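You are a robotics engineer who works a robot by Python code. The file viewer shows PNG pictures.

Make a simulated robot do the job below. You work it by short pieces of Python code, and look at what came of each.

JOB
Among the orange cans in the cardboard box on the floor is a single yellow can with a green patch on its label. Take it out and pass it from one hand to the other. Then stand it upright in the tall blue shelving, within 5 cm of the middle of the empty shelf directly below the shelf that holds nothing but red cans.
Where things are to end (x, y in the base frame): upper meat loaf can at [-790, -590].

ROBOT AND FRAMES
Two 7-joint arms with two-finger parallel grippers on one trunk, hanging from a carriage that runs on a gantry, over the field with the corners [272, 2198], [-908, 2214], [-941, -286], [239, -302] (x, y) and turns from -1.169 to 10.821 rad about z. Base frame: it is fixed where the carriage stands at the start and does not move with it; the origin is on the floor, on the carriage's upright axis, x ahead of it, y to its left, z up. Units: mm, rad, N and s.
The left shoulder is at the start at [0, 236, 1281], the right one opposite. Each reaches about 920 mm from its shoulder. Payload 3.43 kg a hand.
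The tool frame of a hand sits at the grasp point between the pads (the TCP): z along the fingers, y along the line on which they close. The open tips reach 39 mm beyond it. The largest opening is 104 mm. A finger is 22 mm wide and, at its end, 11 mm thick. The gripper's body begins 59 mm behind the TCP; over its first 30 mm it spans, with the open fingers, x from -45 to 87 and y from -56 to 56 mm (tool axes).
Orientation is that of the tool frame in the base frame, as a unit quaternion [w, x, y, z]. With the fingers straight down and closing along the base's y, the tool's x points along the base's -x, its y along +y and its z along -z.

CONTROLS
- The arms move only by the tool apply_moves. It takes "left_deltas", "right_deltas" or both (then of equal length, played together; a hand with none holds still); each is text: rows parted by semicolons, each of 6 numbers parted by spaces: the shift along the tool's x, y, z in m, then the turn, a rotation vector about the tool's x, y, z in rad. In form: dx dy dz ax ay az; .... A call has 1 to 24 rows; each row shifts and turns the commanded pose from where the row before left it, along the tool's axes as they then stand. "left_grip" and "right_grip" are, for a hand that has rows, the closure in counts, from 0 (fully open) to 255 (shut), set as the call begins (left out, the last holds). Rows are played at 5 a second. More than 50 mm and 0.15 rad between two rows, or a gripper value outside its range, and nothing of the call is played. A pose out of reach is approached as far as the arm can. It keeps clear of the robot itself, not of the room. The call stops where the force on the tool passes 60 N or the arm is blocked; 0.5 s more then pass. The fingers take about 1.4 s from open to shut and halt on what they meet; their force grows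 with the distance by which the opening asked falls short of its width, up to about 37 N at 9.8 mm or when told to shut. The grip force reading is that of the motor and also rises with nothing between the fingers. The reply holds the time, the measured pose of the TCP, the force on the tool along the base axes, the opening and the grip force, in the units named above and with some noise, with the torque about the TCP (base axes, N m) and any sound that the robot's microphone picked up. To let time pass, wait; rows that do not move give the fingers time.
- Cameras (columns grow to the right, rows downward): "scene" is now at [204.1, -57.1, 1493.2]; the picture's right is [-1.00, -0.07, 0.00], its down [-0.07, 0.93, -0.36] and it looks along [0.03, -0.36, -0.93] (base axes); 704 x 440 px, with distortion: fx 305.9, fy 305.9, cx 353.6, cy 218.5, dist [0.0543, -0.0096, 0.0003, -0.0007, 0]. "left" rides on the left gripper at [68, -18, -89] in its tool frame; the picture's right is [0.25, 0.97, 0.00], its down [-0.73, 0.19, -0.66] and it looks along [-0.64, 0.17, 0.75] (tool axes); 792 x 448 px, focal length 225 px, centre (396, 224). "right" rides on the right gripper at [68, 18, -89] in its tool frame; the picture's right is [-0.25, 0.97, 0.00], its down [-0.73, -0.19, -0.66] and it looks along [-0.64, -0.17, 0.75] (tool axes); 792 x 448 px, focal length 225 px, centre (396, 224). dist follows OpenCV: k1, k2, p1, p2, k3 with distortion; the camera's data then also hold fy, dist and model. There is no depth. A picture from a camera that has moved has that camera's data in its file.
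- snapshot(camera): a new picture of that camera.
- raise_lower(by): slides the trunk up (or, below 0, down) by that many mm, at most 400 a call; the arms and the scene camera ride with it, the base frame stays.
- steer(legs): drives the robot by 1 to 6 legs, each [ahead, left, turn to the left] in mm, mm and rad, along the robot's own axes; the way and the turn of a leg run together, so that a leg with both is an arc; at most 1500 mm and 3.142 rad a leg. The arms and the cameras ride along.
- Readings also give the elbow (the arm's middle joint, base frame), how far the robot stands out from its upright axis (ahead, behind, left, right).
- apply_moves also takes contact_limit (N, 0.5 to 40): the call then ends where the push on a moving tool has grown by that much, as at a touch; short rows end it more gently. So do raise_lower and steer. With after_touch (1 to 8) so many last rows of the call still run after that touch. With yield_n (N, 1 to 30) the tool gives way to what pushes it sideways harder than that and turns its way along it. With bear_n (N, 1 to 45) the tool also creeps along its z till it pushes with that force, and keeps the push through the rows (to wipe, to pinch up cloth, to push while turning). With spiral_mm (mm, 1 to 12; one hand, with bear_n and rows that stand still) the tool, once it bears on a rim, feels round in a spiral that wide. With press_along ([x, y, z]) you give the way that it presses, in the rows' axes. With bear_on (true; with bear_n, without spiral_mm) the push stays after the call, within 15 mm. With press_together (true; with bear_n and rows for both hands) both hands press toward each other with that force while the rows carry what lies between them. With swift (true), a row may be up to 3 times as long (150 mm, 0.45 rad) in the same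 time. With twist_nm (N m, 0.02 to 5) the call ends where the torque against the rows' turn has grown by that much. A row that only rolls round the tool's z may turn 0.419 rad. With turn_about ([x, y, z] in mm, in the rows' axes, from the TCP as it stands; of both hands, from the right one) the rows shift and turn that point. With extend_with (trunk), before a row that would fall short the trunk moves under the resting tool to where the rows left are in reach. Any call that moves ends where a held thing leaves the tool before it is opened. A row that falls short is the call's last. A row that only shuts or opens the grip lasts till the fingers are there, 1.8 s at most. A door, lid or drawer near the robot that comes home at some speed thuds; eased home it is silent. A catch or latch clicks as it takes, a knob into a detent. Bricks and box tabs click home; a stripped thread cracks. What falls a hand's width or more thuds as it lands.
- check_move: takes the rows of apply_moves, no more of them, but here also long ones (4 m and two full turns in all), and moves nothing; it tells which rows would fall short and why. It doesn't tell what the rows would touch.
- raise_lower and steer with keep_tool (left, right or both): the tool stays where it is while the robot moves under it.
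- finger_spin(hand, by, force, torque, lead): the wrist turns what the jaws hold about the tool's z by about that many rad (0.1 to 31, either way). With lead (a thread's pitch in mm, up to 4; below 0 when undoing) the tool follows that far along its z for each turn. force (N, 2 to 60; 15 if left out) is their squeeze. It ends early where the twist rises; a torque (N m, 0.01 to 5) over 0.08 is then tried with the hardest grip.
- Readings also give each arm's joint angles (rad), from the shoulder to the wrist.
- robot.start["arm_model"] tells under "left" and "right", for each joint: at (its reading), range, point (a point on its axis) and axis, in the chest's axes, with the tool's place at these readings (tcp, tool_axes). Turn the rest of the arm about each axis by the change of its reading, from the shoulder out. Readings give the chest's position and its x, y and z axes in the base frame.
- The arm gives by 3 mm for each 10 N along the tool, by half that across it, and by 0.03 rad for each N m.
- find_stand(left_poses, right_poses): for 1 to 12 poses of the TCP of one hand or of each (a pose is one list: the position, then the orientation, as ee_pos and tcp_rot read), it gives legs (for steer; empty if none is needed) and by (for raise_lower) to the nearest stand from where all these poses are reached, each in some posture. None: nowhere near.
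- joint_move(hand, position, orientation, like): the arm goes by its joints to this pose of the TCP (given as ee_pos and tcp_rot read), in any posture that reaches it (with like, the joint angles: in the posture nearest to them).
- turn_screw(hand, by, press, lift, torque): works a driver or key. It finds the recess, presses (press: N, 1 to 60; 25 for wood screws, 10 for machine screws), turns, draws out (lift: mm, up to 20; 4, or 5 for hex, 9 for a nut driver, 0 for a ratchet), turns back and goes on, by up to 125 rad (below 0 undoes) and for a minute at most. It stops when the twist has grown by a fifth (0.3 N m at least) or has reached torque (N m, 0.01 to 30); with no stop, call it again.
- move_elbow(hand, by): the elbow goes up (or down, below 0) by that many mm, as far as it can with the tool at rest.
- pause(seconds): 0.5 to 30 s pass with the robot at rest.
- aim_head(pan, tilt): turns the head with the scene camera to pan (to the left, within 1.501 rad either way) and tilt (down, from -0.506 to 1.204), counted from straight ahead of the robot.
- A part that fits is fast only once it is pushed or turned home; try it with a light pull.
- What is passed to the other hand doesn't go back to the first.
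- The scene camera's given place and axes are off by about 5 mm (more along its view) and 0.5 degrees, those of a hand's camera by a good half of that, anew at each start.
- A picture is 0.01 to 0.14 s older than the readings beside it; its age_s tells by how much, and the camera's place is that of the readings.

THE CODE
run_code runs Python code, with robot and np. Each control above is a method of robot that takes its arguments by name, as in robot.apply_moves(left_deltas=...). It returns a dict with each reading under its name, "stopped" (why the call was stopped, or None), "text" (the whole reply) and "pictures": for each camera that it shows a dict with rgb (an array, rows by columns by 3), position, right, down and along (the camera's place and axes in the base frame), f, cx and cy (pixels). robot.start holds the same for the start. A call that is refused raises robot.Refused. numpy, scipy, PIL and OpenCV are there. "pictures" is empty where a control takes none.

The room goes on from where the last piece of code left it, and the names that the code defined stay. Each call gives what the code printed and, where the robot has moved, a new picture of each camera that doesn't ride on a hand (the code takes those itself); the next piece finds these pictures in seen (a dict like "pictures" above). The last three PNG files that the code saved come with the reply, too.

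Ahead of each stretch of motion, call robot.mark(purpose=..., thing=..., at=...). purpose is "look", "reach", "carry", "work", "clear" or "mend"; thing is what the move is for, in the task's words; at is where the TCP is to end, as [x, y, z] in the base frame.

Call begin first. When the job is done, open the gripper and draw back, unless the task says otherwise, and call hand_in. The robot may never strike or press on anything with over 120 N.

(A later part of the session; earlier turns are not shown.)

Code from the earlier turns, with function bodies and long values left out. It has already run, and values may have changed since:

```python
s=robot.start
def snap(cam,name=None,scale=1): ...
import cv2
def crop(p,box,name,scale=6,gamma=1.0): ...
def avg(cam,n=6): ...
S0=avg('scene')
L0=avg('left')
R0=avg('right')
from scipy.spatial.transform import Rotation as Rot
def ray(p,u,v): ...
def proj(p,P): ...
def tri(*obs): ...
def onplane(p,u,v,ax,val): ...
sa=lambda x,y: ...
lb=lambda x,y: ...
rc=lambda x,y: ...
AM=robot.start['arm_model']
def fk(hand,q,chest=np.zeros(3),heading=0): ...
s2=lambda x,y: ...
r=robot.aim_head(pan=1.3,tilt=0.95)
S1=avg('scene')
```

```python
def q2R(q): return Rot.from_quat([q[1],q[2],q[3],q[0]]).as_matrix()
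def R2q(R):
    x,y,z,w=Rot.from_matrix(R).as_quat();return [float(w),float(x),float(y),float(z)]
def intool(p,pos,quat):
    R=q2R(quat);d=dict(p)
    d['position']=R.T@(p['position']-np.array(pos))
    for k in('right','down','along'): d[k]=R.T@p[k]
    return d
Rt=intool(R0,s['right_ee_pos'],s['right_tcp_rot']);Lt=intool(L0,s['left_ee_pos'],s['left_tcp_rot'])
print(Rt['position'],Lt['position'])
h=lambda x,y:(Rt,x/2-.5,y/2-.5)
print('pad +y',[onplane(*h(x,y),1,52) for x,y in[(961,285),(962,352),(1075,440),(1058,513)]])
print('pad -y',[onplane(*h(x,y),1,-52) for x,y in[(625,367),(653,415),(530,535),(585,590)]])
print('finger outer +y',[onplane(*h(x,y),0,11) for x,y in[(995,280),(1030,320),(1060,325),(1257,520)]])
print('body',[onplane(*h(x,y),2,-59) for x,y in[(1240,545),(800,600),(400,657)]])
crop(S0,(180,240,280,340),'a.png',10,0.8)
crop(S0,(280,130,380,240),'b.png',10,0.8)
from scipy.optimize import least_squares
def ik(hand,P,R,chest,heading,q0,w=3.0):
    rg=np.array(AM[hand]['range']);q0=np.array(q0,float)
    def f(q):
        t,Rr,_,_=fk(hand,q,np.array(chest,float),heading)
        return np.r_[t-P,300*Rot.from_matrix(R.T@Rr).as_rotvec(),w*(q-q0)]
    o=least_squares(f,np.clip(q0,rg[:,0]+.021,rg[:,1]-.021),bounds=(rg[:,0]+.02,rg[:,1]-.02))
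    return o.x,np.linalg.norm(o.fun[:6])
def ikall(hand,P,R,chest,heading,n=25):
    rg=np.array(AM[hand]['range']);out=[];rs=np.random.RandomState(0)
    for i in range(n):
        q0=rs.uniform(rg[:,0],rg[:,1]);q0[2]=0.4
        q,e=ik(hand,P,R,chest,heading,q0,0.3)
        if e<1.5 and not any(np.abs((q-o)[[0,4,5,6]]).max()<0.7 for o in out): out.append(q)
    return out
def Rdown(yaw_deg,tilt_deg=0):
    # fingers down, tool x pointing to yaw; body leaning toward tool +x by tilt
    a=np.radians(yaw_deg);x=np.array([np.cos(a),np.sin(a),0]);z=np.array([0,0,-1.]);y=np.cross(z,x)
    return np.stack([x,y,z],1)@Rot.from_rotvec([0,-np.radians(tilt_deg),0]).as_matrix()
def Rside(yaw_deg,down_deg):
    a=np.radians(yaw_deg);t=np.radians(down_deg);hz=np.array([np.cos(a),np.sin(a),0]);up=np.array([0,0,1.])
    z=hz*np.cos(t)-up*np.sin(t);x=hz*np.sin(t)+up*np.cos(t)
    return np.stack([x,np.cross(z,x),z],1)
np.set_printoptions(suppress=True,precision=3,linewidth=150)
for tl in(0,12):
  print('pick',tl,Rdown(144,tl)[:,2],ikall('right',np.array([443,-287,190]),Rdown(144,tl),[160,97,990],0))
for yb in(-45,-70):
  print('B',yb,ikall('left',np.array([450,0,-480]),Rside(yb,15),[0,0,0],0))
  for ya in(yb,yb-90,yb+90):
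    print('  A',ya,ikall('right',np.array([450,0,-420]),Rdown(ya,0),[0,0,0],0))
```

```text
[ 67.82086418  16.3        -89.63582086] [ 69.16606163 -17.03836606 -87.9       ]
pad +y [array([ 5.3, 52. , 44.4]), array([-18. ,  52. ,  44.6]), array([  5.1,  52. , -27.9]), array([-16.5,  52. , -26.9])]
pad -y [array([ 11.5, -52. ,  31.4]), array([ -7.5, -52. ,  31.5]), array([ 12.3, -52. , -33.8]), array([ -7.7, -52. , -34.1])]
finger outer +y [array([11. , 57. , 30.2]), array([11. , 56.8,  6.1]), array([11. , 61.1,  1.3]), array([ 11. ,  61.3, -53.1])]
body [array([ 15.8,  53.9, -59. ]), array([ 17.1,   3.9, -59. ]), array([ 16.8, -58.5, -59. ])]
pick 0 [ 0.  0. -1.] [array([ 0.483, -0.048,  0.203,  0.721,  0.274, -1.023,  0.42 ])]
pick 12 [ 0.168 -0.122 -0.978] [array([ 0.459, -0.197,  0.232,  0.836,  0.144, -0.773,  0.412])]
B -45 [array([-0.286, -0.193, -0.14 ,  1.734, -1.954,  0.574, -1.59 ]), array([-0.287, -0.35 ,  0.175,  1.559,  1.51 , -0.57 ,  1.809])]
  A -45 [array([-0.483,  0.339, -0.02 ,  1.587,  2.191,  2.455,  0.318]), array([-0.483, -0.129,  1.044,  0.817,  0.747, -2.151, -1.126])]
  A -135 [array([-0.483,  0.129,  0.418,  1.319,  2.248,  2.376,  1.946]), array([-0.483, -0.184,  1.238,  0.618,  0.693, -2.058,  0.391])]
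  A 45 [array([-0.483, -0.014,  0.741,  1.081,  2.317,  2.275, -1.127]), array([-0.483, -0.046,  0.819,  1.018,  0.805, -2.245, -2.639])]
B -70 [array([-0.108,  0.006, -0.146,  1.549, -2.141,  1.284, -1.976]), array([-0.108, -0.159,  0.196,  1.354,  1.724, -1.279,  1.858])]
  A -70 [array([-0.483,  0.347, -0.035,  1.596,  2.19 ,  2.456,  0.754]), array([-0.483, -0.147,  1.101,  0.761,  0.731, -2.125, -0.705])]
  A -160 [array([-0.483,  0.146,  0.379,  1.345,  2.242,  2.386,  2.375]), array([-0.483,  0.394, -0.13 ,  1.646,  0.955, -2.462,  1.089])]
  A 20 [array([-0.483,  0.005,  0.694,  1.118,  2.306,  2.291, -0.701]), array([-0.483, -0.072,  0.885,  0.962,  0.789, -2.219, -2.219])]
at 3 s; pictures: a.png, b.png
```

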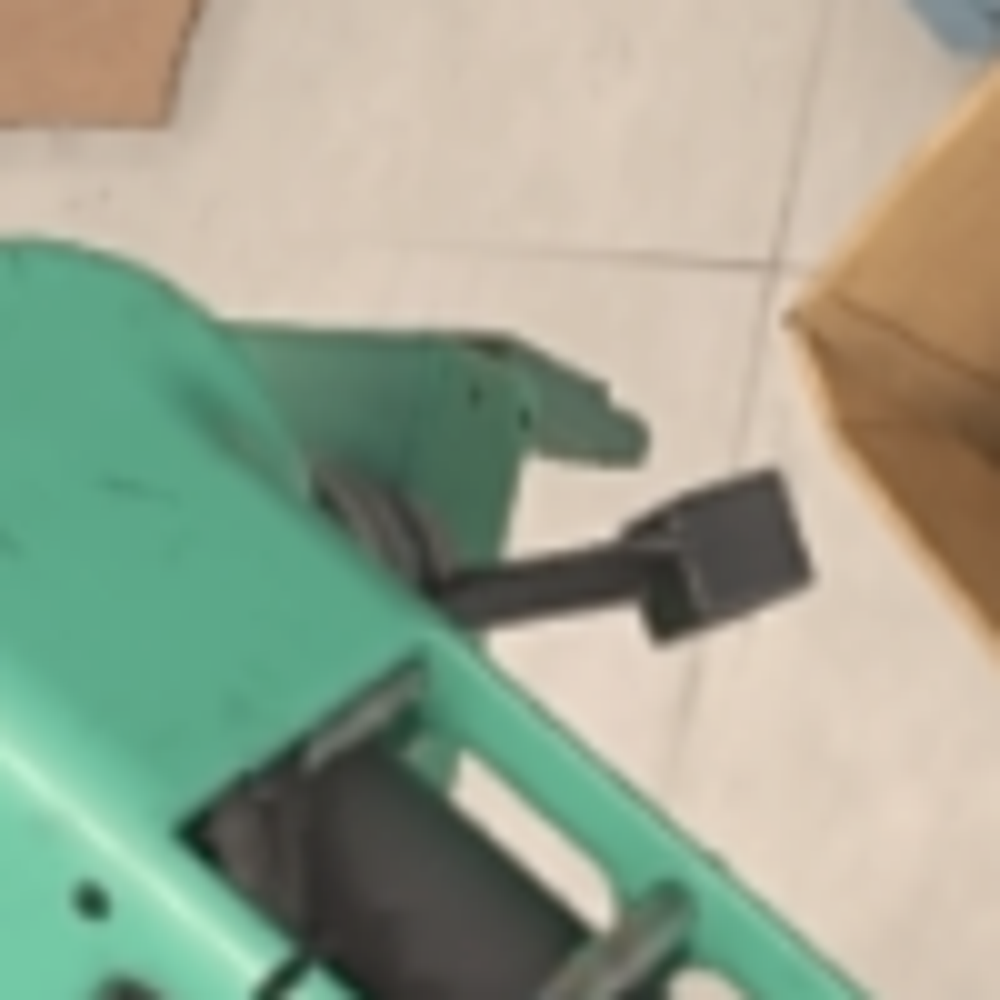

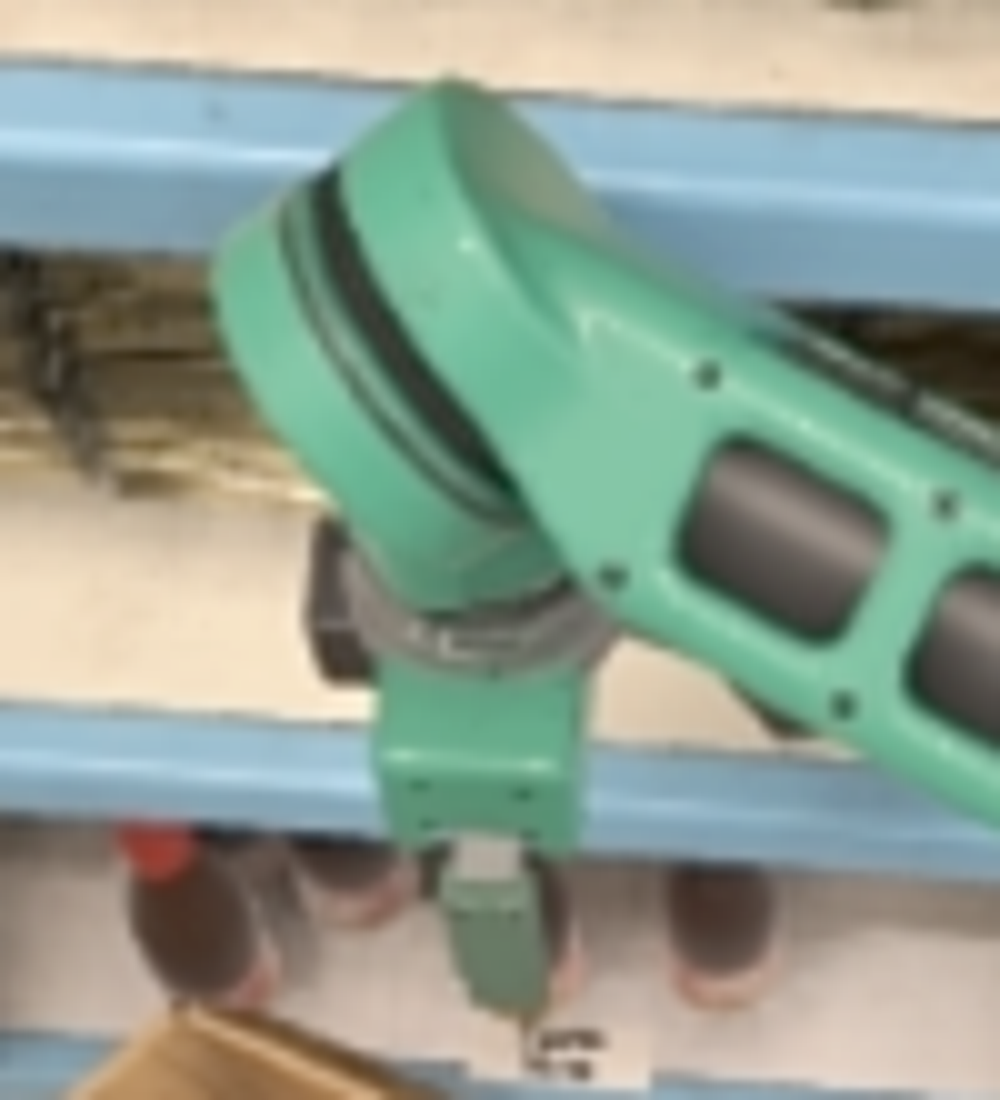

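```python
qr=np.array(s['right_joint angles'])
for st in[(130,0),(160,0),(160,30),(200,30),(160,60)]:
  for yaw,tl in[(144,10),(150,10),(150,6),(140,8)]:
    q,e=ik('right',np.array([443,-287,192]),Rdown(yaw,tl),[st[0],st[1],995],0,[0.2,-0.2,0.3,0.8,2.7,0.9,2.6],0.5)
    print(st,yaw,tl,q,round(e,1))
print(robot.find_stand(right_poses=[[443,-287,192]+R2q(Rdown(146,10)),[430,-277,400]+R2q(Rdown(146,10))]))
```

```text
(130, 0) 144 10 [ 0.313 -0.    -0.228  1.253  2.842  1.139  2.982] 83.3
(130, 0) 150 10 [ 0.27   0.004 -0.228  1.227  2.842  1.084  2.982] 65.3
(130, 0) 150 6 [ 0.263  0.042 -0.228  1.18   2.842  1.134  2.982] 56.0
(130, 0) 140 8 [ 0.34   0.014 -0.228  1.247  2.842  1.199  2.982] 90.8
(160, 0) 144 10 [ 0.339 -0.076 -0.228  1.313  2.842  1.118  2.982] 78.3
(160, 0) 150 10 [ 0.293 -0.073 -0.228  1.291  2.842  1.065  2.982] 61.0
(160, 0) 150 6 [ 0.284 -0.037 -0.228  1.248  2.842  1.118  2.982] 51.5
(160, 0) 140 8 [ 0.367 -0.061 -0.228  1.308  2.842  1.178  2.982] 85.1
(160, 30) 144 10 [ 0.392 -0.055 -0.228  1.277  2.842  1.07   2.982] 62.0
(160, 30) 150 10 [ 0.347 -0.052 -0.228  1.252  2.842  1.016  2.982] 44.8
(160, 30) 150 6 [ 0.339 -0.015 -0.228  1.206  2.842  1.068  2.982] 35.2
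(160, 30) 140 8 [ 0.418 -0.04  -0.228  1.271  2.842  1.132  2.982] 68.8
(200, 30) 144 10 [ 0.433 -0.152 -0.228  1.347  2.842  1.03   2.982] 54.2
(200, 30) 150 10 [ 0.383 -0.151 -0.228  1.326  2.842  0.978  2.982] 38.4
(200, 30) 150 6 [ 0.372 -0.116 -0.228  1.287  2.842  1.034  2.982] 28.3
(200, 30) 140 8 [ 0.462 -0.136 -0.228  1.342  2.842  1.091  2.982] 60.0
(160, 60) 144 10 [ 0.443 -0.027 -0.228  1.232  2.842  1.024  2.982] 46.6
(160, 60) 150 10 [ 0.401 -0.023 -0.228  1.204  2.842  0.966  2.982] 29.9
(160, 60) 150 6 [ 0.393  0.017 -0.228  1.154  2.842  1.017  2.982] 20.2
(160, 60) 140 8 [ 0.468 -0.011 -0.228  1.227  2.842  1.087  2.982] 53.4
{'stopped': None, 'text': 'legs: None\nby: None', 'legs': None, 'by': None, 'pictures': {}}
at 3 s; pictures: scene
```

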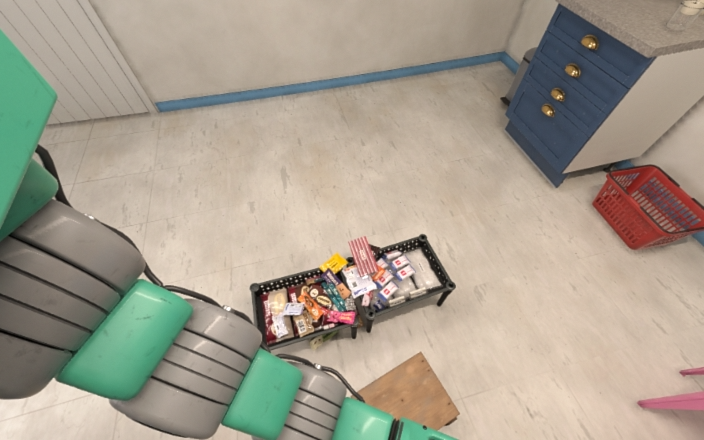

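```python
from scipy.spatial.transform import Slerp
def rows(P0,R0_,way,step=45,astep=0.13):
    out=[];P=np.array(P0,float);R=R0_
    for P1,R1 in way:
        P1=np.array(P1,float);ang=Rot.from_matrix(R.T@R1).magnitude()
        n=max(1,int(np.ceil(max(np.linalg.norm(P1-P)/step,ang/astep))))
        rv=Rot.from_matrix(R.T@R1).as_rotvec()/n;dp=(P1-P)/n
        for i in range(n):
            out.append(np.r_[R.T@dp/1000,rv]);P=P+dp;R=R@Rot.from_rotvec(rv).as_matrix()
    return out
def txt(rs): return '; '.join(' '.join('%.6f'%v for v in r) for r in rs)
Pr=np.array(s['right_ee_pos']);Rr=q2R(s['right_tcp_rot'])
for st in[(160,97),(200,60),(220,70),(230,40)]:
  for yaw,tl in[(180,0),(180,4),(180,-4)]:
    rel=np.array([443-st[0],-287-st[1],192-987+1280])
    q,e=ik('right',rel,Rdown(yaw,tl),[0,0,1280],0,[0.4,-0.2,0.1,1.0,2.7,1.1,2.4],0.5)
    print(st,yaw,tl,q,round(e,1),robot.check_move(right_deltas=txt(rows(Pr,Rr,[(rel,Rdown(yaw,tl))],25)))['text'])
for z in(192,230,300):
  print(robot.find_stand(right_poses=[[443,-287,z]+R2q(Rdown(180,0))])['text'],robot.find_stand(left_poses=[[443,-287,z]+R2q(Rdown(144,0))])['text'])
```

```text
(160, 97) 180 0 [ 0.48   0.12  -0.224  1.036  2.842  1.092  2.37 ] 1.1 every row is in reach
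(160, 97) 180 4 [ 0.471  0.073 -0.228  1.103  2.842  1.051  2.4  ] 14.5 right hand would fall short: row 10 (row 10: joint 3, 5 at its end (1 is at the shoulder); short by 14.0 mm and 0.017 rad; another posture of the arm reaches the last pose; with extend_with the robot looks for a place from which the rows are in reach)
(160, 97) 180 -4 [0.461 0.04  0.061 0.804 2.796 1.134 2.395] 0.0 every row is in reach
(200, 60) 180 0 [ 0.427 -0.049 -0.218  1.204  2.842  1.099  2.418] 0.5 every row is in reach
(200, 60) 180 4 [ 0.414 -0.083 -0.227  1.256  2.842  1.045  2.46 ] 13.7 right hand would fall short: row 10 (row 10: joint 3, 5 at its end (1 is at the shoulder); short by 14.0 mm and 0.017 rad; another posture of the arm reaches the last pose; with extend_with the robot looks for a place from which the rows are in reach)
(200, 60) 180 -4 [ 0.407 -0.156  0.103  0.974  2.793  1.156  2.439] 0.0 every row is in reach
(220, 70) 180 0 [ 0.495 -0.086 -0.221  1.242  2.842  1.096  2.352] 0.7 every row is in reach
(220, 70) 180 4 [ 0.482 -0.119 -0.227  1.288  2.842  1.046  2.392] 15.1 right hand would fall short: row 11 (row 11: joint 3, 5 at its end (1 is at the shoulder); short by 13.0 mm and 0.035 rad; another posture of the arm reaches the last pose; with extend_with the robot looks for a place from which the rows are in reach)
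(220, 70) 180 -4 [ 0.471 -0.202  0.11   1.011  2.789  1.152  2.379] 0.0 every row is in reach
(230, 40) 180 0 [ 0.4   -0.146 -0.224  1.298  2.842  1.088  2.451] 1.4 every row is in reach
(230, 40) 180 4 [ 0.382 -0.179 -0.227  1.337  2.842  1.027  2.501] 14.4 right hand would fall short: row 11 (row 11: joint 3, 5 at its end (1 is at the shoulder); short by 14.0 mm and 0.035 rad; another posture of the arm reaches the last pose; with extend_with the robot looks for a place from which the rows are in reach)
(230, 40) 180 -4 [ 0.38  -0.266  0.114  1.067  2.797  1.149  2.467] 0.0 every row is in reach
legs: None
by: None legs: None
by: None
legs: [[238.7, -68.2, 0.0], [0.0, 0.0, 0.262]]
by: -200.0 legs: [[150.0, -150.0, 0.0], [0.0, 0.0, -1.571]]
by: -200.0
legs: [[238.7, -68.2, 0.0], [0.0, 0.0, 0.262]]
by: -200.0 legs: [[150.0, -150.0, 0.0], [0.0, 0.0, -1.571]]
by: -200.0
at 3 s; pictures: scene
```

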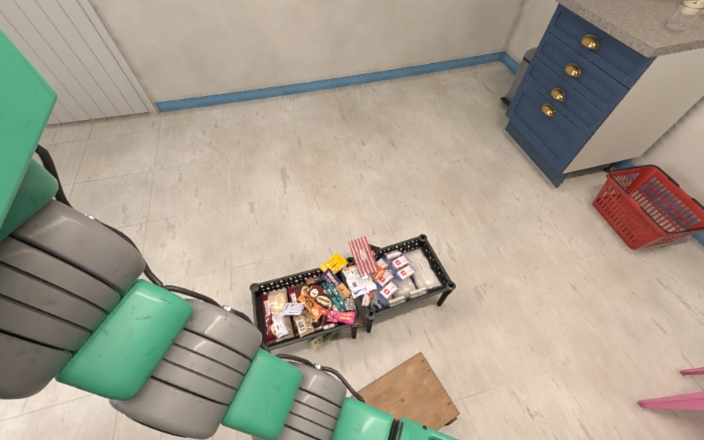

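```python
Pl=np.array(s['left_ee_pos']);Rl=q2R(s['left_tcp_rot'])
C=np.array([420,-40,760.])  # can bottom
for yb in(-60,-90):
 for th,sb,hh in[(18,15,33),(22,10,33),(25,0,38),(25,0,60)]:
  RA=Rdown(yb,-3);PA=C+[0,0,95];RB=Rside(yb,th);PB=C+[0,0,hh]-sb*RB[:,2]
  def nrows(P0,R0_,way,ns):
    out=[];P=np.array(P0,float);R=R0_
    for (P1,R1),n in zip(way,ns):
        rv=Rot.from_matrix(R.T@R1).as_rotvec()/n;dp=(np.array(P1)-P)/n
        for i in range(n):
            out.append(np.r_[R.T@dp/1000,rv]);P=P+dp;R=R@Rot.from_rotvec(rv).as_matrix()
    return out
  a=nrows(Pr,Rr,[(Pr,Rr),(PA,RA),(PA,RA)],[7,9,8]);b=nrows(Pl,Rl,[(PB-160*RB[:,2],RB),(PB-160*RB[:,2],RB),(PB,RB)],[7,9,8])
  print(yb,th,sb,hh,robot.check_move(right_deltas=txt(a),left_deltas=txt(b))['text'])
```

```text
-60 18 15 33 every row is in reach
-60 22 10 33 every row is in reach
-60 25 0 38 every row is in reach
-60 25 0 60 every row is in reach
-90 18 15 33 every row is in reach
-90 22 10 33 every row is in reach
-90 25 0 38 every row is in reach
-90 25 0 60 every row is in reach
at 3 s; pictures: scene
```

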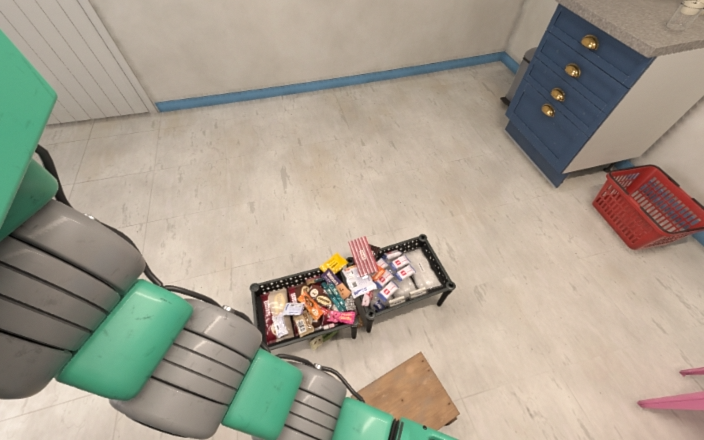

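```python
def show(r):
    global st_
    st_=r
    print('stopped:',r['stopped'])
    for k in r:
        if k not in('text','pictures','stopped','chest axes','stands out'): print(' ',k,r[k])
robot.mark(purpose='reach',thing='yellow can with a green patch',at=[443,-287,194])
robot.aim_head(pan=-1.3,tilt=1.15)
r=robot.steer(legs=[[170,90,0]])
show(r)
S2=avg('scene');R2=avg('right');L2=avg('left')
crop(R2,(0,0,792,448),'a.png',2)
```

```text
stopped: None
  clock 7.7
  left_ee_pos [632.6, -8.0, 820.1]
  left_tcp_rot [0.0, 0.002, 1.0, 0.0]
  left_wrist_force [0.7, 0.5, 0.2]
  left_moment [-0.01, -0.01, 0.0]
  left_finger_gap 104.1
  left_finger_force 0.0
  left_joint angles [-0.614, 0.578, -0.12, 1.253, 0.728, -2.119, 1.342]
  left_elbow [322.7, 212.2, 1018.0]
  right_ee_pos [446.4, -297.0, 729.1]
  right_tcp_rot [0.001, 0.001, 1.0, 0.0]
  right_wrist_force [-0.7, 0.7, 0.5]
  right_moment [0.02, 0.0, 0.02]
  right_finger_gap 104.1
  right_finger_force 0.1
  right_joint angles [0.485, -0.506, 0.394, 1.698, 2.515, 1.934, 2.028]
  right_elbow [111.9, -119.0, 976.1]
  trunk travel left (down, up) [-295.0, 345.0]
  robot x, y, heading [163.5, 91.7, -0.004]
  chest position [166.1, 87.2, 1280.5]
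  head pan, tilt [-1.3, 1.152]
at 8 s; pictures: scene, a.png
```

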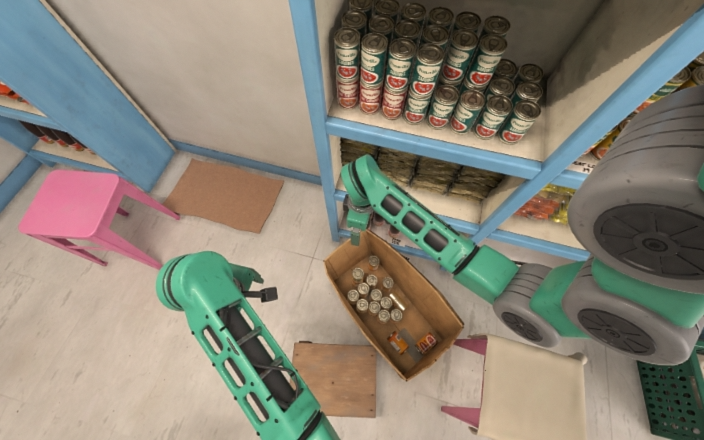

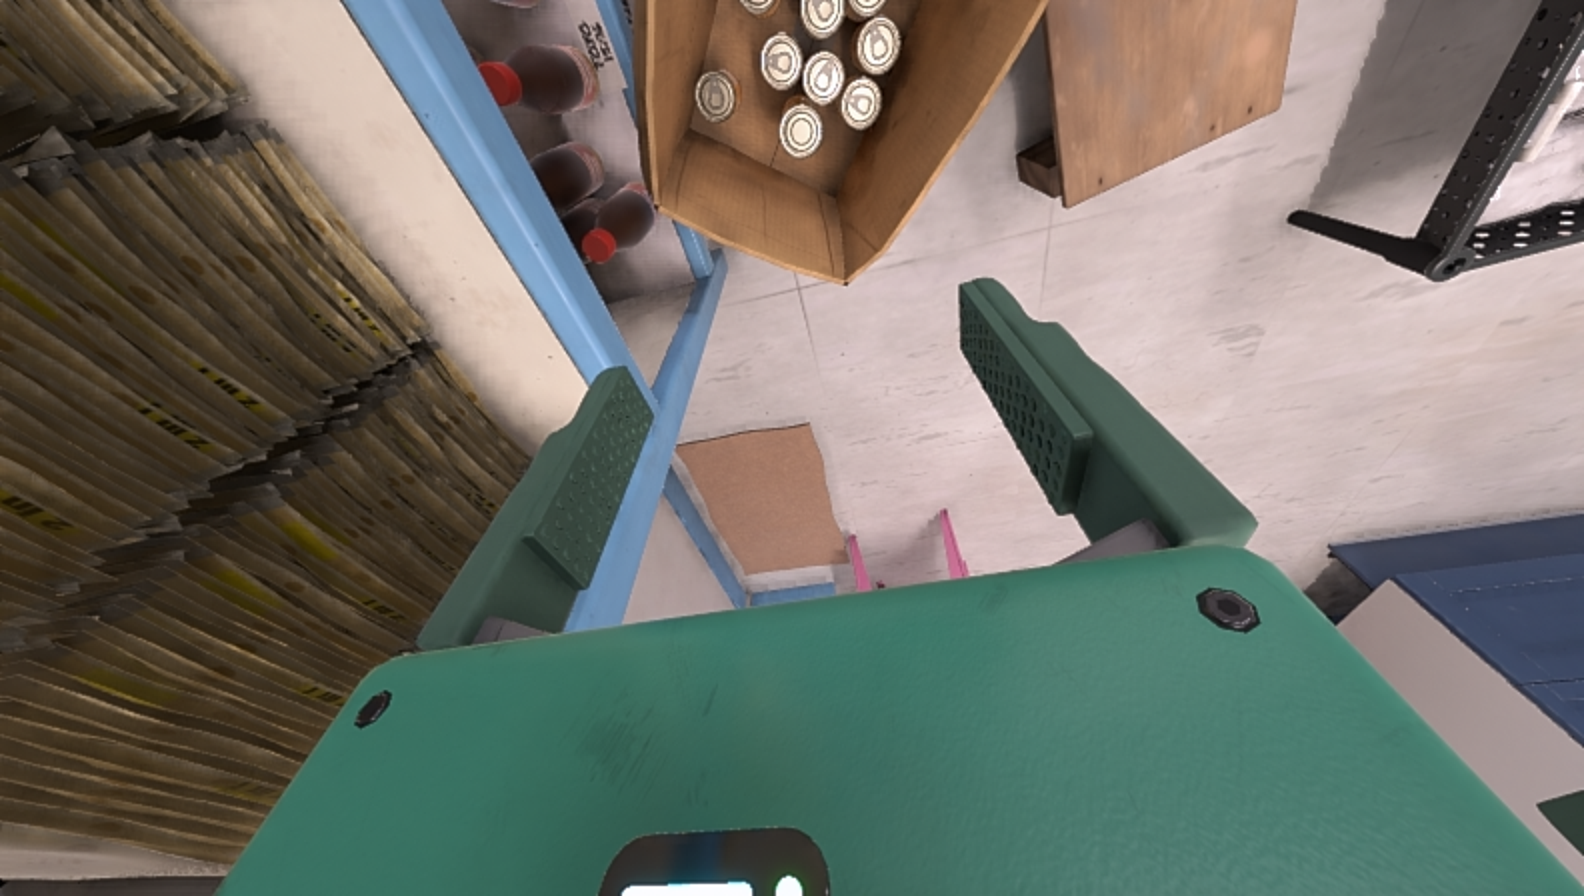

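```python
st=tri((S0,422.5,314),(S2,487,335));print('stool',st)
assert st[0][2]<560
r=robot.raise_lower(by=-290)
show(r)
S3=avg('scene');R3=avg('right');L3=avg('left')
crop(R3,(0,0,792,448),'a.png',2)
crop(R3,(360,30,480,150),'b.png',8,0.8)
crop(R2,(360,10,460,100),'c.png',8,0.8)
```

```text
stool (array([ -20.2, -149.3,  417.4]), [0.4, 0.4])
stopped: None
  clock 11.7
  left_ee_pos [631.8, -7.4, 529.1]
  left_tcp_rot [0.0, 0.002, 1.0, 0.0]
  left_wrist_force [0.6, -0.1, 0.4]
  left_moment [-0.02, 0.01, 0.02]
  left_finger_gap 104.1
  left_finger_force 0.0
  left_joint angles [-0.614, 0.578, -0.12, 1.257, 0.73, -2.121, 1.344]
  left_elbow [323.4, 214.7, 729.0]
  right_ee_pos [446.6, -296.8, 440.2]
  right_tcp_rot [0.001, 0.001, 1.0, 0.0]
  right_wrist_force [0.1, 0.0, -0.8]
  right_moment [-0.03, 0.02, 0.01]
  right_finger_gap 104.1
  right_finger_force 0.1
  right_joint angles [0.485, -0.503, 0.389, 1.703, 2.513, 1.937, 2.026]
  right_elbow [112.6, -121.4, 680.6]
  trunk travel left (down, up) [-5.0, 635.0]
  robot x, y, heading [163.8, 91.9, -0.004]
  chest position [166.4, 88.8, 991.8]
  head pan, tilt [-1.3, 1.152]
at 12 s; pictures: scene, a.png, b.png, c.png
```

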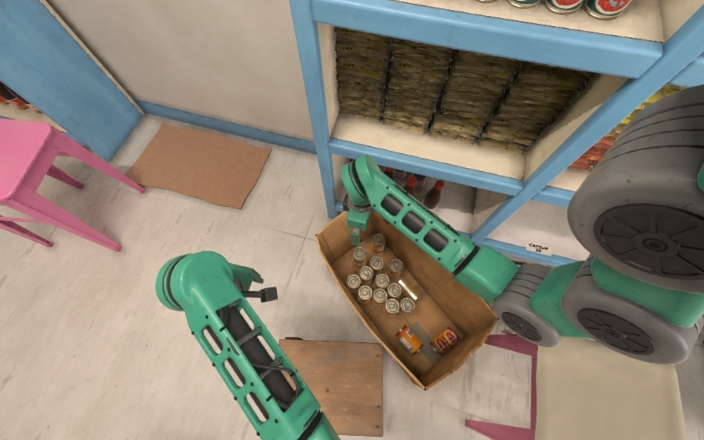

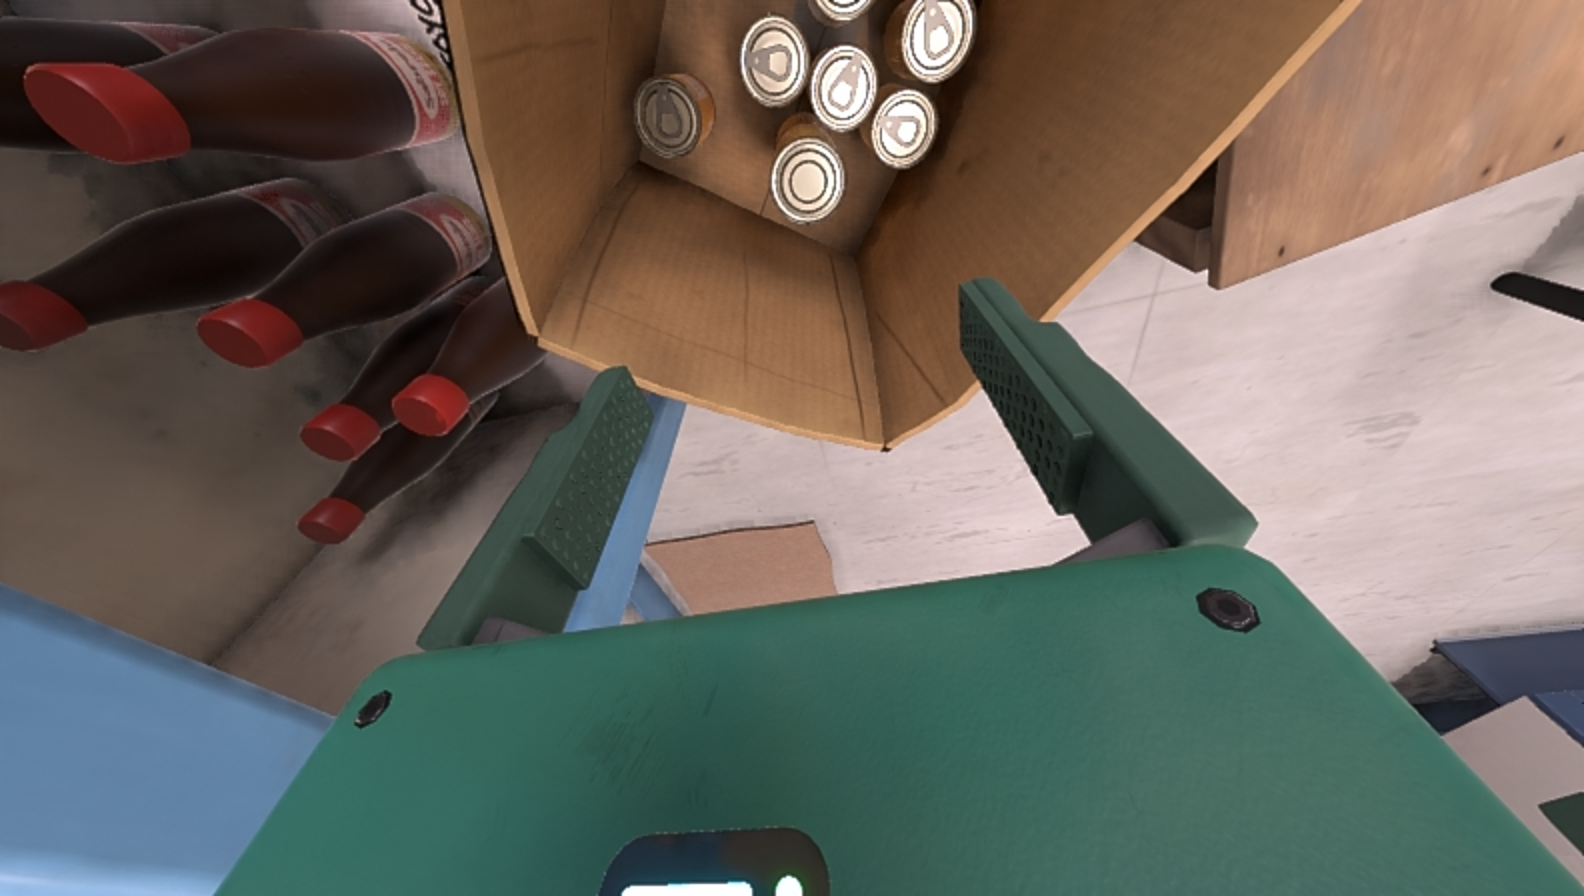

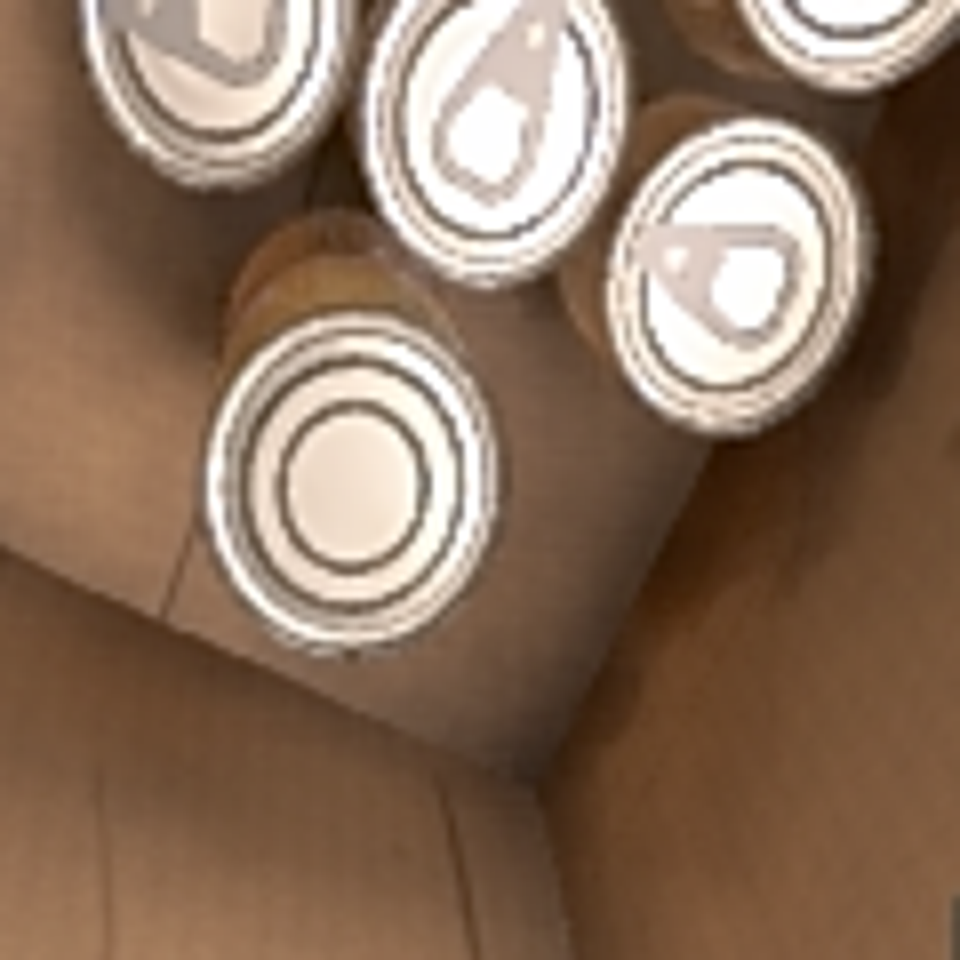

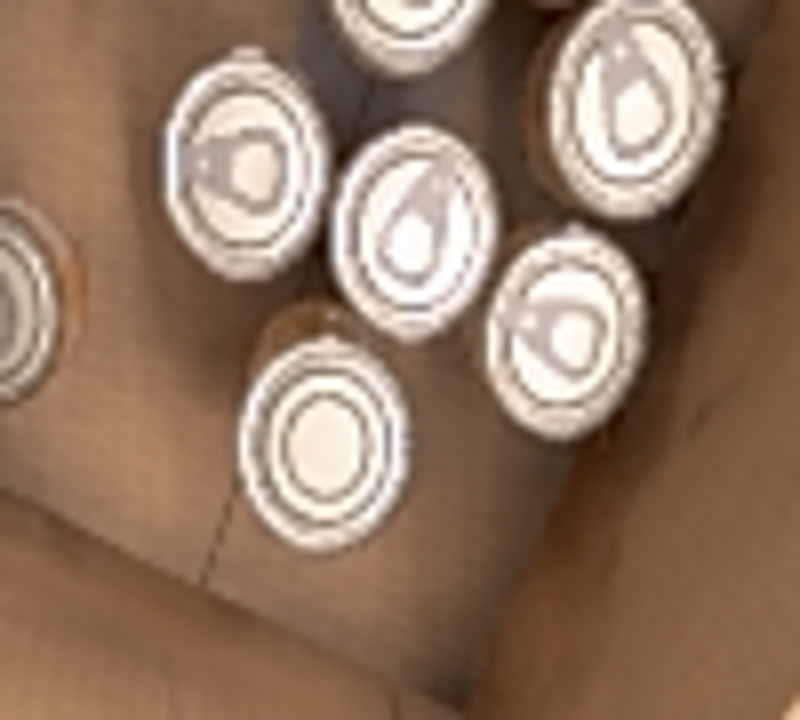

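```python
o0=rc(457,762);o2=(R2,360+325/8-.5,10+445/8-.5);o3=(R3,360+353/8-.5,30+486/8-.5)
print(tri(o0,o2,o3))
for z in(180,187,194):
    a=[onplane(R3,360+x/8-.5,30+y/8-.5,2,z) for x,y in[(206,488),(499,482),(357,310),(345,651)]]
    b=[onplane(R2,360+x/8-.5,10+y/8-.5,2,z) for x,y in[(239,445),(411,443),(328,337),(320,552)]]
    print(z,np.mean(a,0),np.linalg.norm(a[0]-a[1]),np.linalg.norm(a[2]-a[3]),np.mean(b,0),np.linalg.norm(b[0]-b[1]),np.linalg.norm(b[2]-b[3]))
print('A',tri(rc(574,1157),(R2,846/2-.5,284/2-.5),(R3,886/2-.5,450/2-.5)))
print('B',tri(rc(124,992),(R2,657/2-.5,207/2-.5),(R3,536/2-.5,340/2-.5)))
print('floorA',onplane(R3,856/2,255/2,2,6),onplane(R3,640/2,160/2,2,6))
print('rim',[onplane(R3,x/2,y/2,2,303) for x,y in[(700,402),(800,432),(930,425),(1050,315),(1200,165)]])
crop(S3,(330,205,420,300),'a.png',10,0.7)
```

```text
(array([ 442.2, -287.7,  186.2]), [1.3, 0.4, 1.7])
180 [ 442.35 -286.8   180.  ] 49.64725571469181 50.42509295975565 [ 443.3  -288.25  180.  ] 50.13232490120523 51.473585458951604
187 [ 441.05  -286.675  187.   ] 48.725557975255676 49.408602489849876 [ 442.6   -288.175  187.   ] 49.52615470637711 50.965969038172865
194 [ 439.8   -286.525  194.   ] 47.58571214135603 48.460808907817416 [ 441.85  -288.075  194.   ] 49.11384733453492 50.42955482651018
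A (array([ 583.2, -271.7,  306.1]), [1.2, 0.5, 0.9])
B (array([ 454.9, -445.5,  306.1]), [1.1, 0.5, 0.7])
floorA [ 559. -254.    6.] [ 414.2 -445.7    6. ]
rim [array([ 518.1, -375.6,  303. ]), array([ 556.7, -322.2,  303. ]), array([ 572.4, -240.5,  303. ]), array([ 513.3, -174.5,  303. ]), array([ 457.5, -119.4,  303. ])]
at 12 s; pictures: a.png
```

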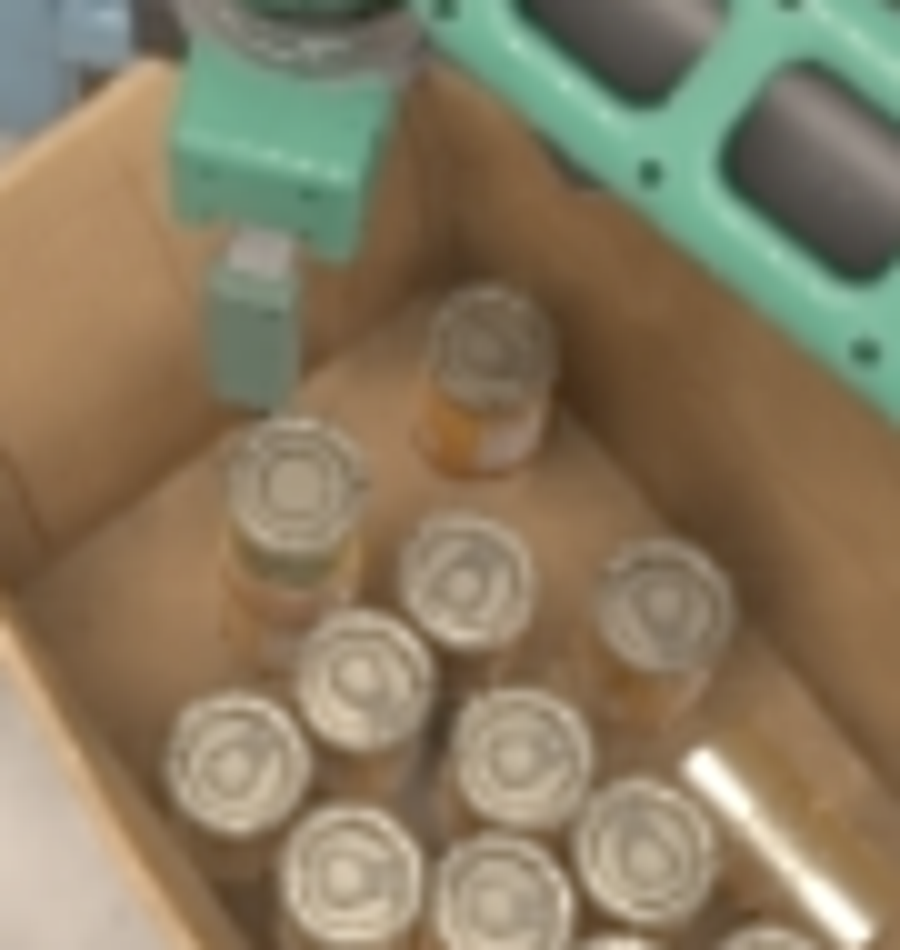

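```python
def pose(hand,r=None):
    r=r or st_
    return np.array(r[hand+'_ee_pos'],float),q2R(r[hand+'_tcp_rot'])
RA=Rdown(180,-3)
G=np.array([441.5,-286,193.])
P,R=pose('right')
print(robot.check_move(right_deltas=txt(rows(P,R,[(G-62*RA[:,2],RA),(G+4*RA[:,2],RA)])))['text'])
r=robot.apply_moves(right_deltas=txt(rows(P,R,[(G-62*RA[:,2],RA)],32)),right_grip=60)
show(r)
R4=avg('right');S4=avg('scene')
crop(R4,(0,0,792,448),'a.png',2)
crop(R4,(320,100,520,300),'b.png',5,0.8)
```

```text
every row is in reach
stopped: None
  clock 13.3
  left_ee_pos [631.8, -7.3, 528.6]
  left_tcp_rot [0.0, 0.002, 1.0, 0.0]
  left_wrist_force [-0.7, 0.3, -0.4]
  left_moment [-0.02, -0.01, 0.0]
  left_finger_gap 104.1
  left_finger_force 0.1
  left_joint angles [-0.614, 0.578, -0.12, 1.255, 0.728, -2.119, 1.342]
  left_elbow [323.4, 214.7, 729.0]
  right_ee_pos [444.3, -287.0, 257.2]
  right_tcp_rot [-0.027, 0.001, 1.0, -0.001]
  right_wrist_force [-0.2, 0.7, 0.3]
  right_moment [0.02, 0.05, -0.01]
  right_finger_gap 79.8
  right_finger_force 0.1
  right_joint angles [0.443, -0.175, 0.112, 1.182, 2.723, 1.379, 2.32]
  right_elbow [167.8, -146.3, 668.6]
  right joints allow a turn about the tool's z of [0.698, -5.236]
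  trunk travel left (down, up) [-5.0, 635.0]
  robot x, y, heading [163.8, 91.9, -0.004]
  chest position [166.5, 89.0, 991.9]
  head pan, tilt [-1.3, 1.152]
at 13 s; pictures: scene, a.png, b.png
```

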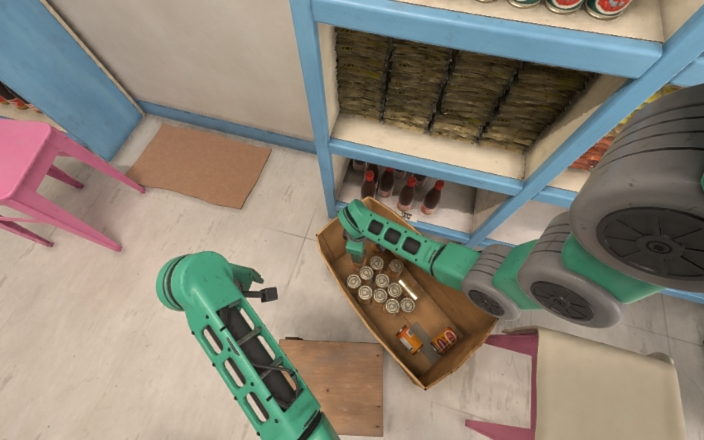

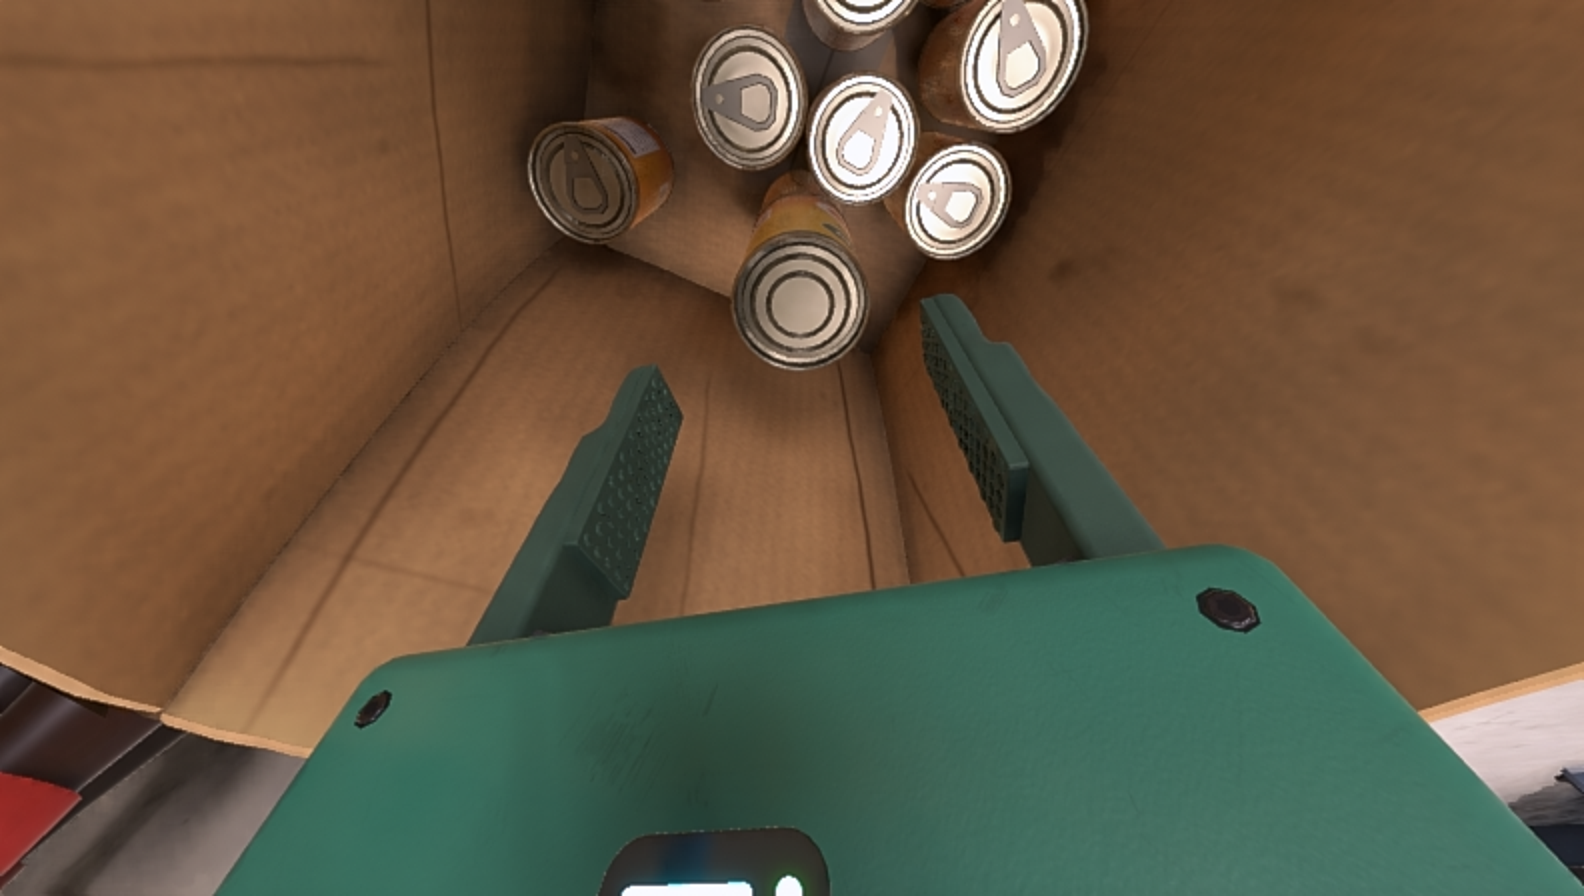

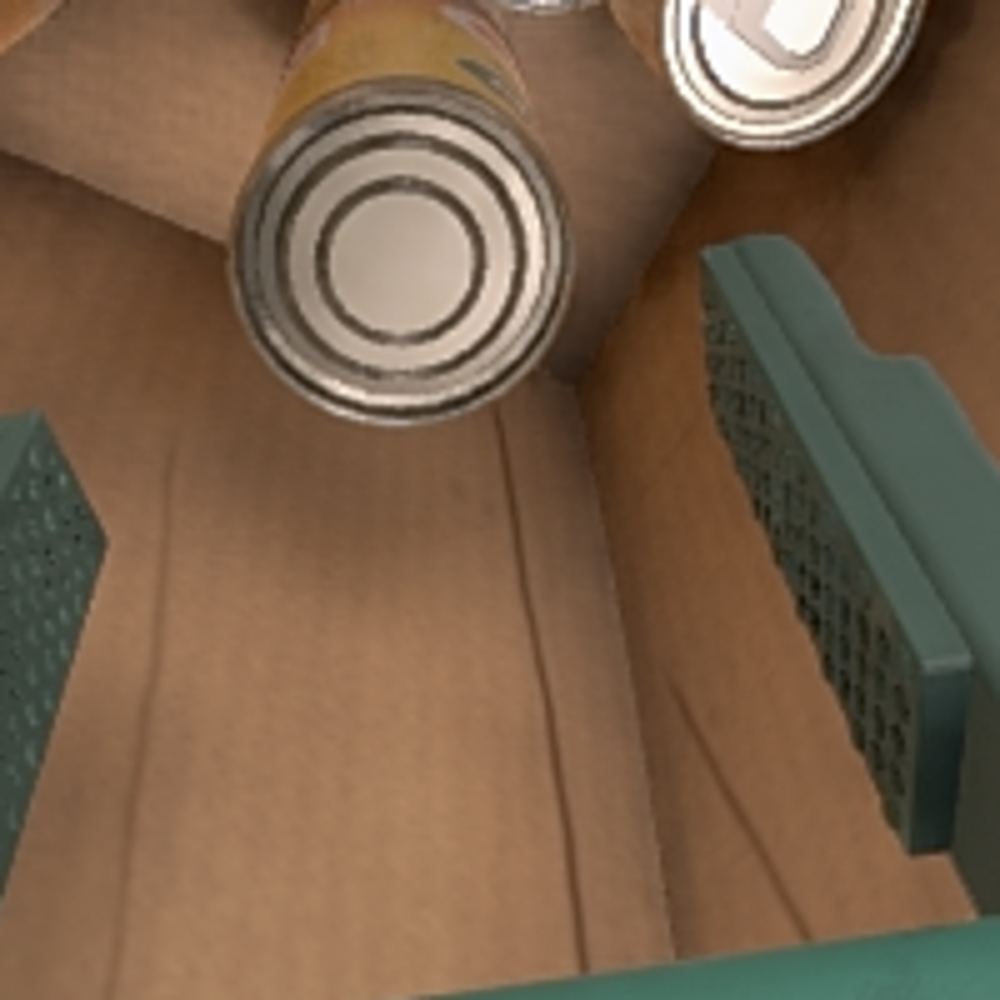

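```python
def adj(p,x,R=np.eye(3)):
    d=dict(p);dR=Rot.from_rotvec(R@x[3:6]).as_matrix()
    d['position']=p['position']+R@x[:3]
    for k in('right','down','along'): d[k]=dR@p[k]
    return d
def calib(pt,obs):
    # obs: (gap, sy, sx, tip?, u2x, v2x)
    def f(x):
        c=adj(pt,x);res=[]
        for gap,sy,sx,tip,u,v in obs:
            res+=list((proj(c,[sx*x[6],sy*(gap/2+x[9]),x[7] if tip else x[8]])[0]-[u/2-.5,v/2-.5])/0.7)
        return np.r_[res,x[:3]/3,x[3:6]/0.005,(x[6]-10.5)/1,(x[7]-38.5)/0.7,x[9]/0.5]
    o=least_squares(f,[0,0,0,0,0,0,10,38,-30,0]);print(o.x,np.abs(o.fun).max());return o.x
obs=[(104.1,1,1,1,961,285),(104.1,1,1,0,1075,438),(104.1,1,-1,0,1058,513),(104.1,-1,1,1,625,367),(104.1,-1,-1,1,653,415),(104.1,-1,1,0,533,537),(104.1,-1,-1,0,586,589),
(79.8,1,1,1,920.5,301),(79.8,1,1,0,1008,466),(79.8,1,-1,0,1004,542),(79.8,-1,1,1,657,365),(79.8,-1,-1,1,683,415),(79.8,-1,1,0,578,545),(79.8,-1,-1,0,627,597)]
XR=calib(Rt,obs)
Rz=Rdown(180)
c0,c2,c3,c4=adj(R0,XR,Rz),adj(R2,XR,Rz),adj(R3,XR,Rz),adj(R4,XR,RA)
o4=(R4,320+401/5-.5,100+261/5-.5)
print(tri(o0,o2,o3,o4),tri((c0,)+o0[1:],(c2,)+o2[1:],(c3,)+o3[1:],(c4,)+o4[1:]))
for z in(182,186,190):
    a=[onplane(c4,320+x/5-.5,100+y/5-.5,2,z) for x,y in[(229,262),(575,258),(402,78),(400,427)]]
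    b=[onplane(c3,360+x/8-.5,30+y/8-.5,2,z) for x,y in[(202,488),(505,482),(357,307),(345,657)]]
    print(z,np.mean(a,0),np.linalg.norm(a[0]-a[1]),np.linalg.norm(a[2]-a[3]),np.linalg.norm(b[0]-b[1]),np.linalg.norm(b[2]-b[3]))
```

```text
[  3.683   3.162  -0.898  -0.001  -0.      0.     10.43   38.549 -32.062   2.024] 7.253795982175657
(array([ 443.5, -287. ,  178. ]), [2.6, 1.1, 1.0, 2.0]) (array([ 439.8, -283.3,  179.8]), [2.6, 0.8, 1.0, 1.9])
182 [ 437.925 -282.     182.   ] 52.31529413087535 53.69878955805242 51.199414059147195 51.68878021389168
186 [ 436.475 -281.65   186.   ] 51.17548241101395 52.36506469011566 50.5929837032765 51.056929010664184
190 [ 435.075 -281.275  190.   ] 49.914827456378134 51.12817227321938 50.059564520678784 50.54868939942957
at 13 s; pictures: none, as the robot has not moved
```

```python
crop(R4,(260,170,360,310),'a.png',8,0.55)
crop(R4,(445,135,545,285),'b.png',8,0.55)
Rt4=intool(R4,st_['right_ee_pos'],st_['right_tcp_rot']);print({k:v for k,v in Rt4.items() if k!='rgb'})
c=adj(Rt,XR);x=XR
for gap,sy,sx,tip,u,v in obs: print(gap,sy,sx,tip,proj(c,[sx*x[6],sy*(gap/2+x[9]),x[7] if tip else x[8]])[0]-[u/2-.5,v/2-.5])
```

```text
{'position': array([ 68.375,  17.289, -87.874]), 'right': array([-0.253,  0.968,  0.001]), 'down': array([-0.729, -0.19 , -0.658]), 'along': array([-0.636, -0.167,  0.753]), 'f': 224.7, 'cx': 396.0, 'cy': 224.0, 'age_s': 0.034}
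104.1 1 1 1 [0.127 1.253]
104.1 1 1 0 [1.517 3.985]
104.1 1 -1 0 [2.33  4.519]
104.1 -1 1 1 [-0.436  1.634]
104.1 -1 -1 1 [-0.133  2.008]
104.1 -1 1 0 [-1.476  4.077]
104.1 -1 -1 0 [-0.892  3.742]
79.8 1 1 1 [-0.841 -1.538]
79.8 1 1 0 [-1.965 -3.321]
79.8 1 -1 0 [-2.183 -5.078]
79.8 -1 1 1 [ 0.439 -1.509]
79.8 -1 -1 1 [ 0.521 -1.483]
79.8 -1 1 0 [ 1.533 -4.54 ]
79.8 -1 -1 0 [ 1.454 -3.813]
at 13 s; pictures: a.png, b.png
```

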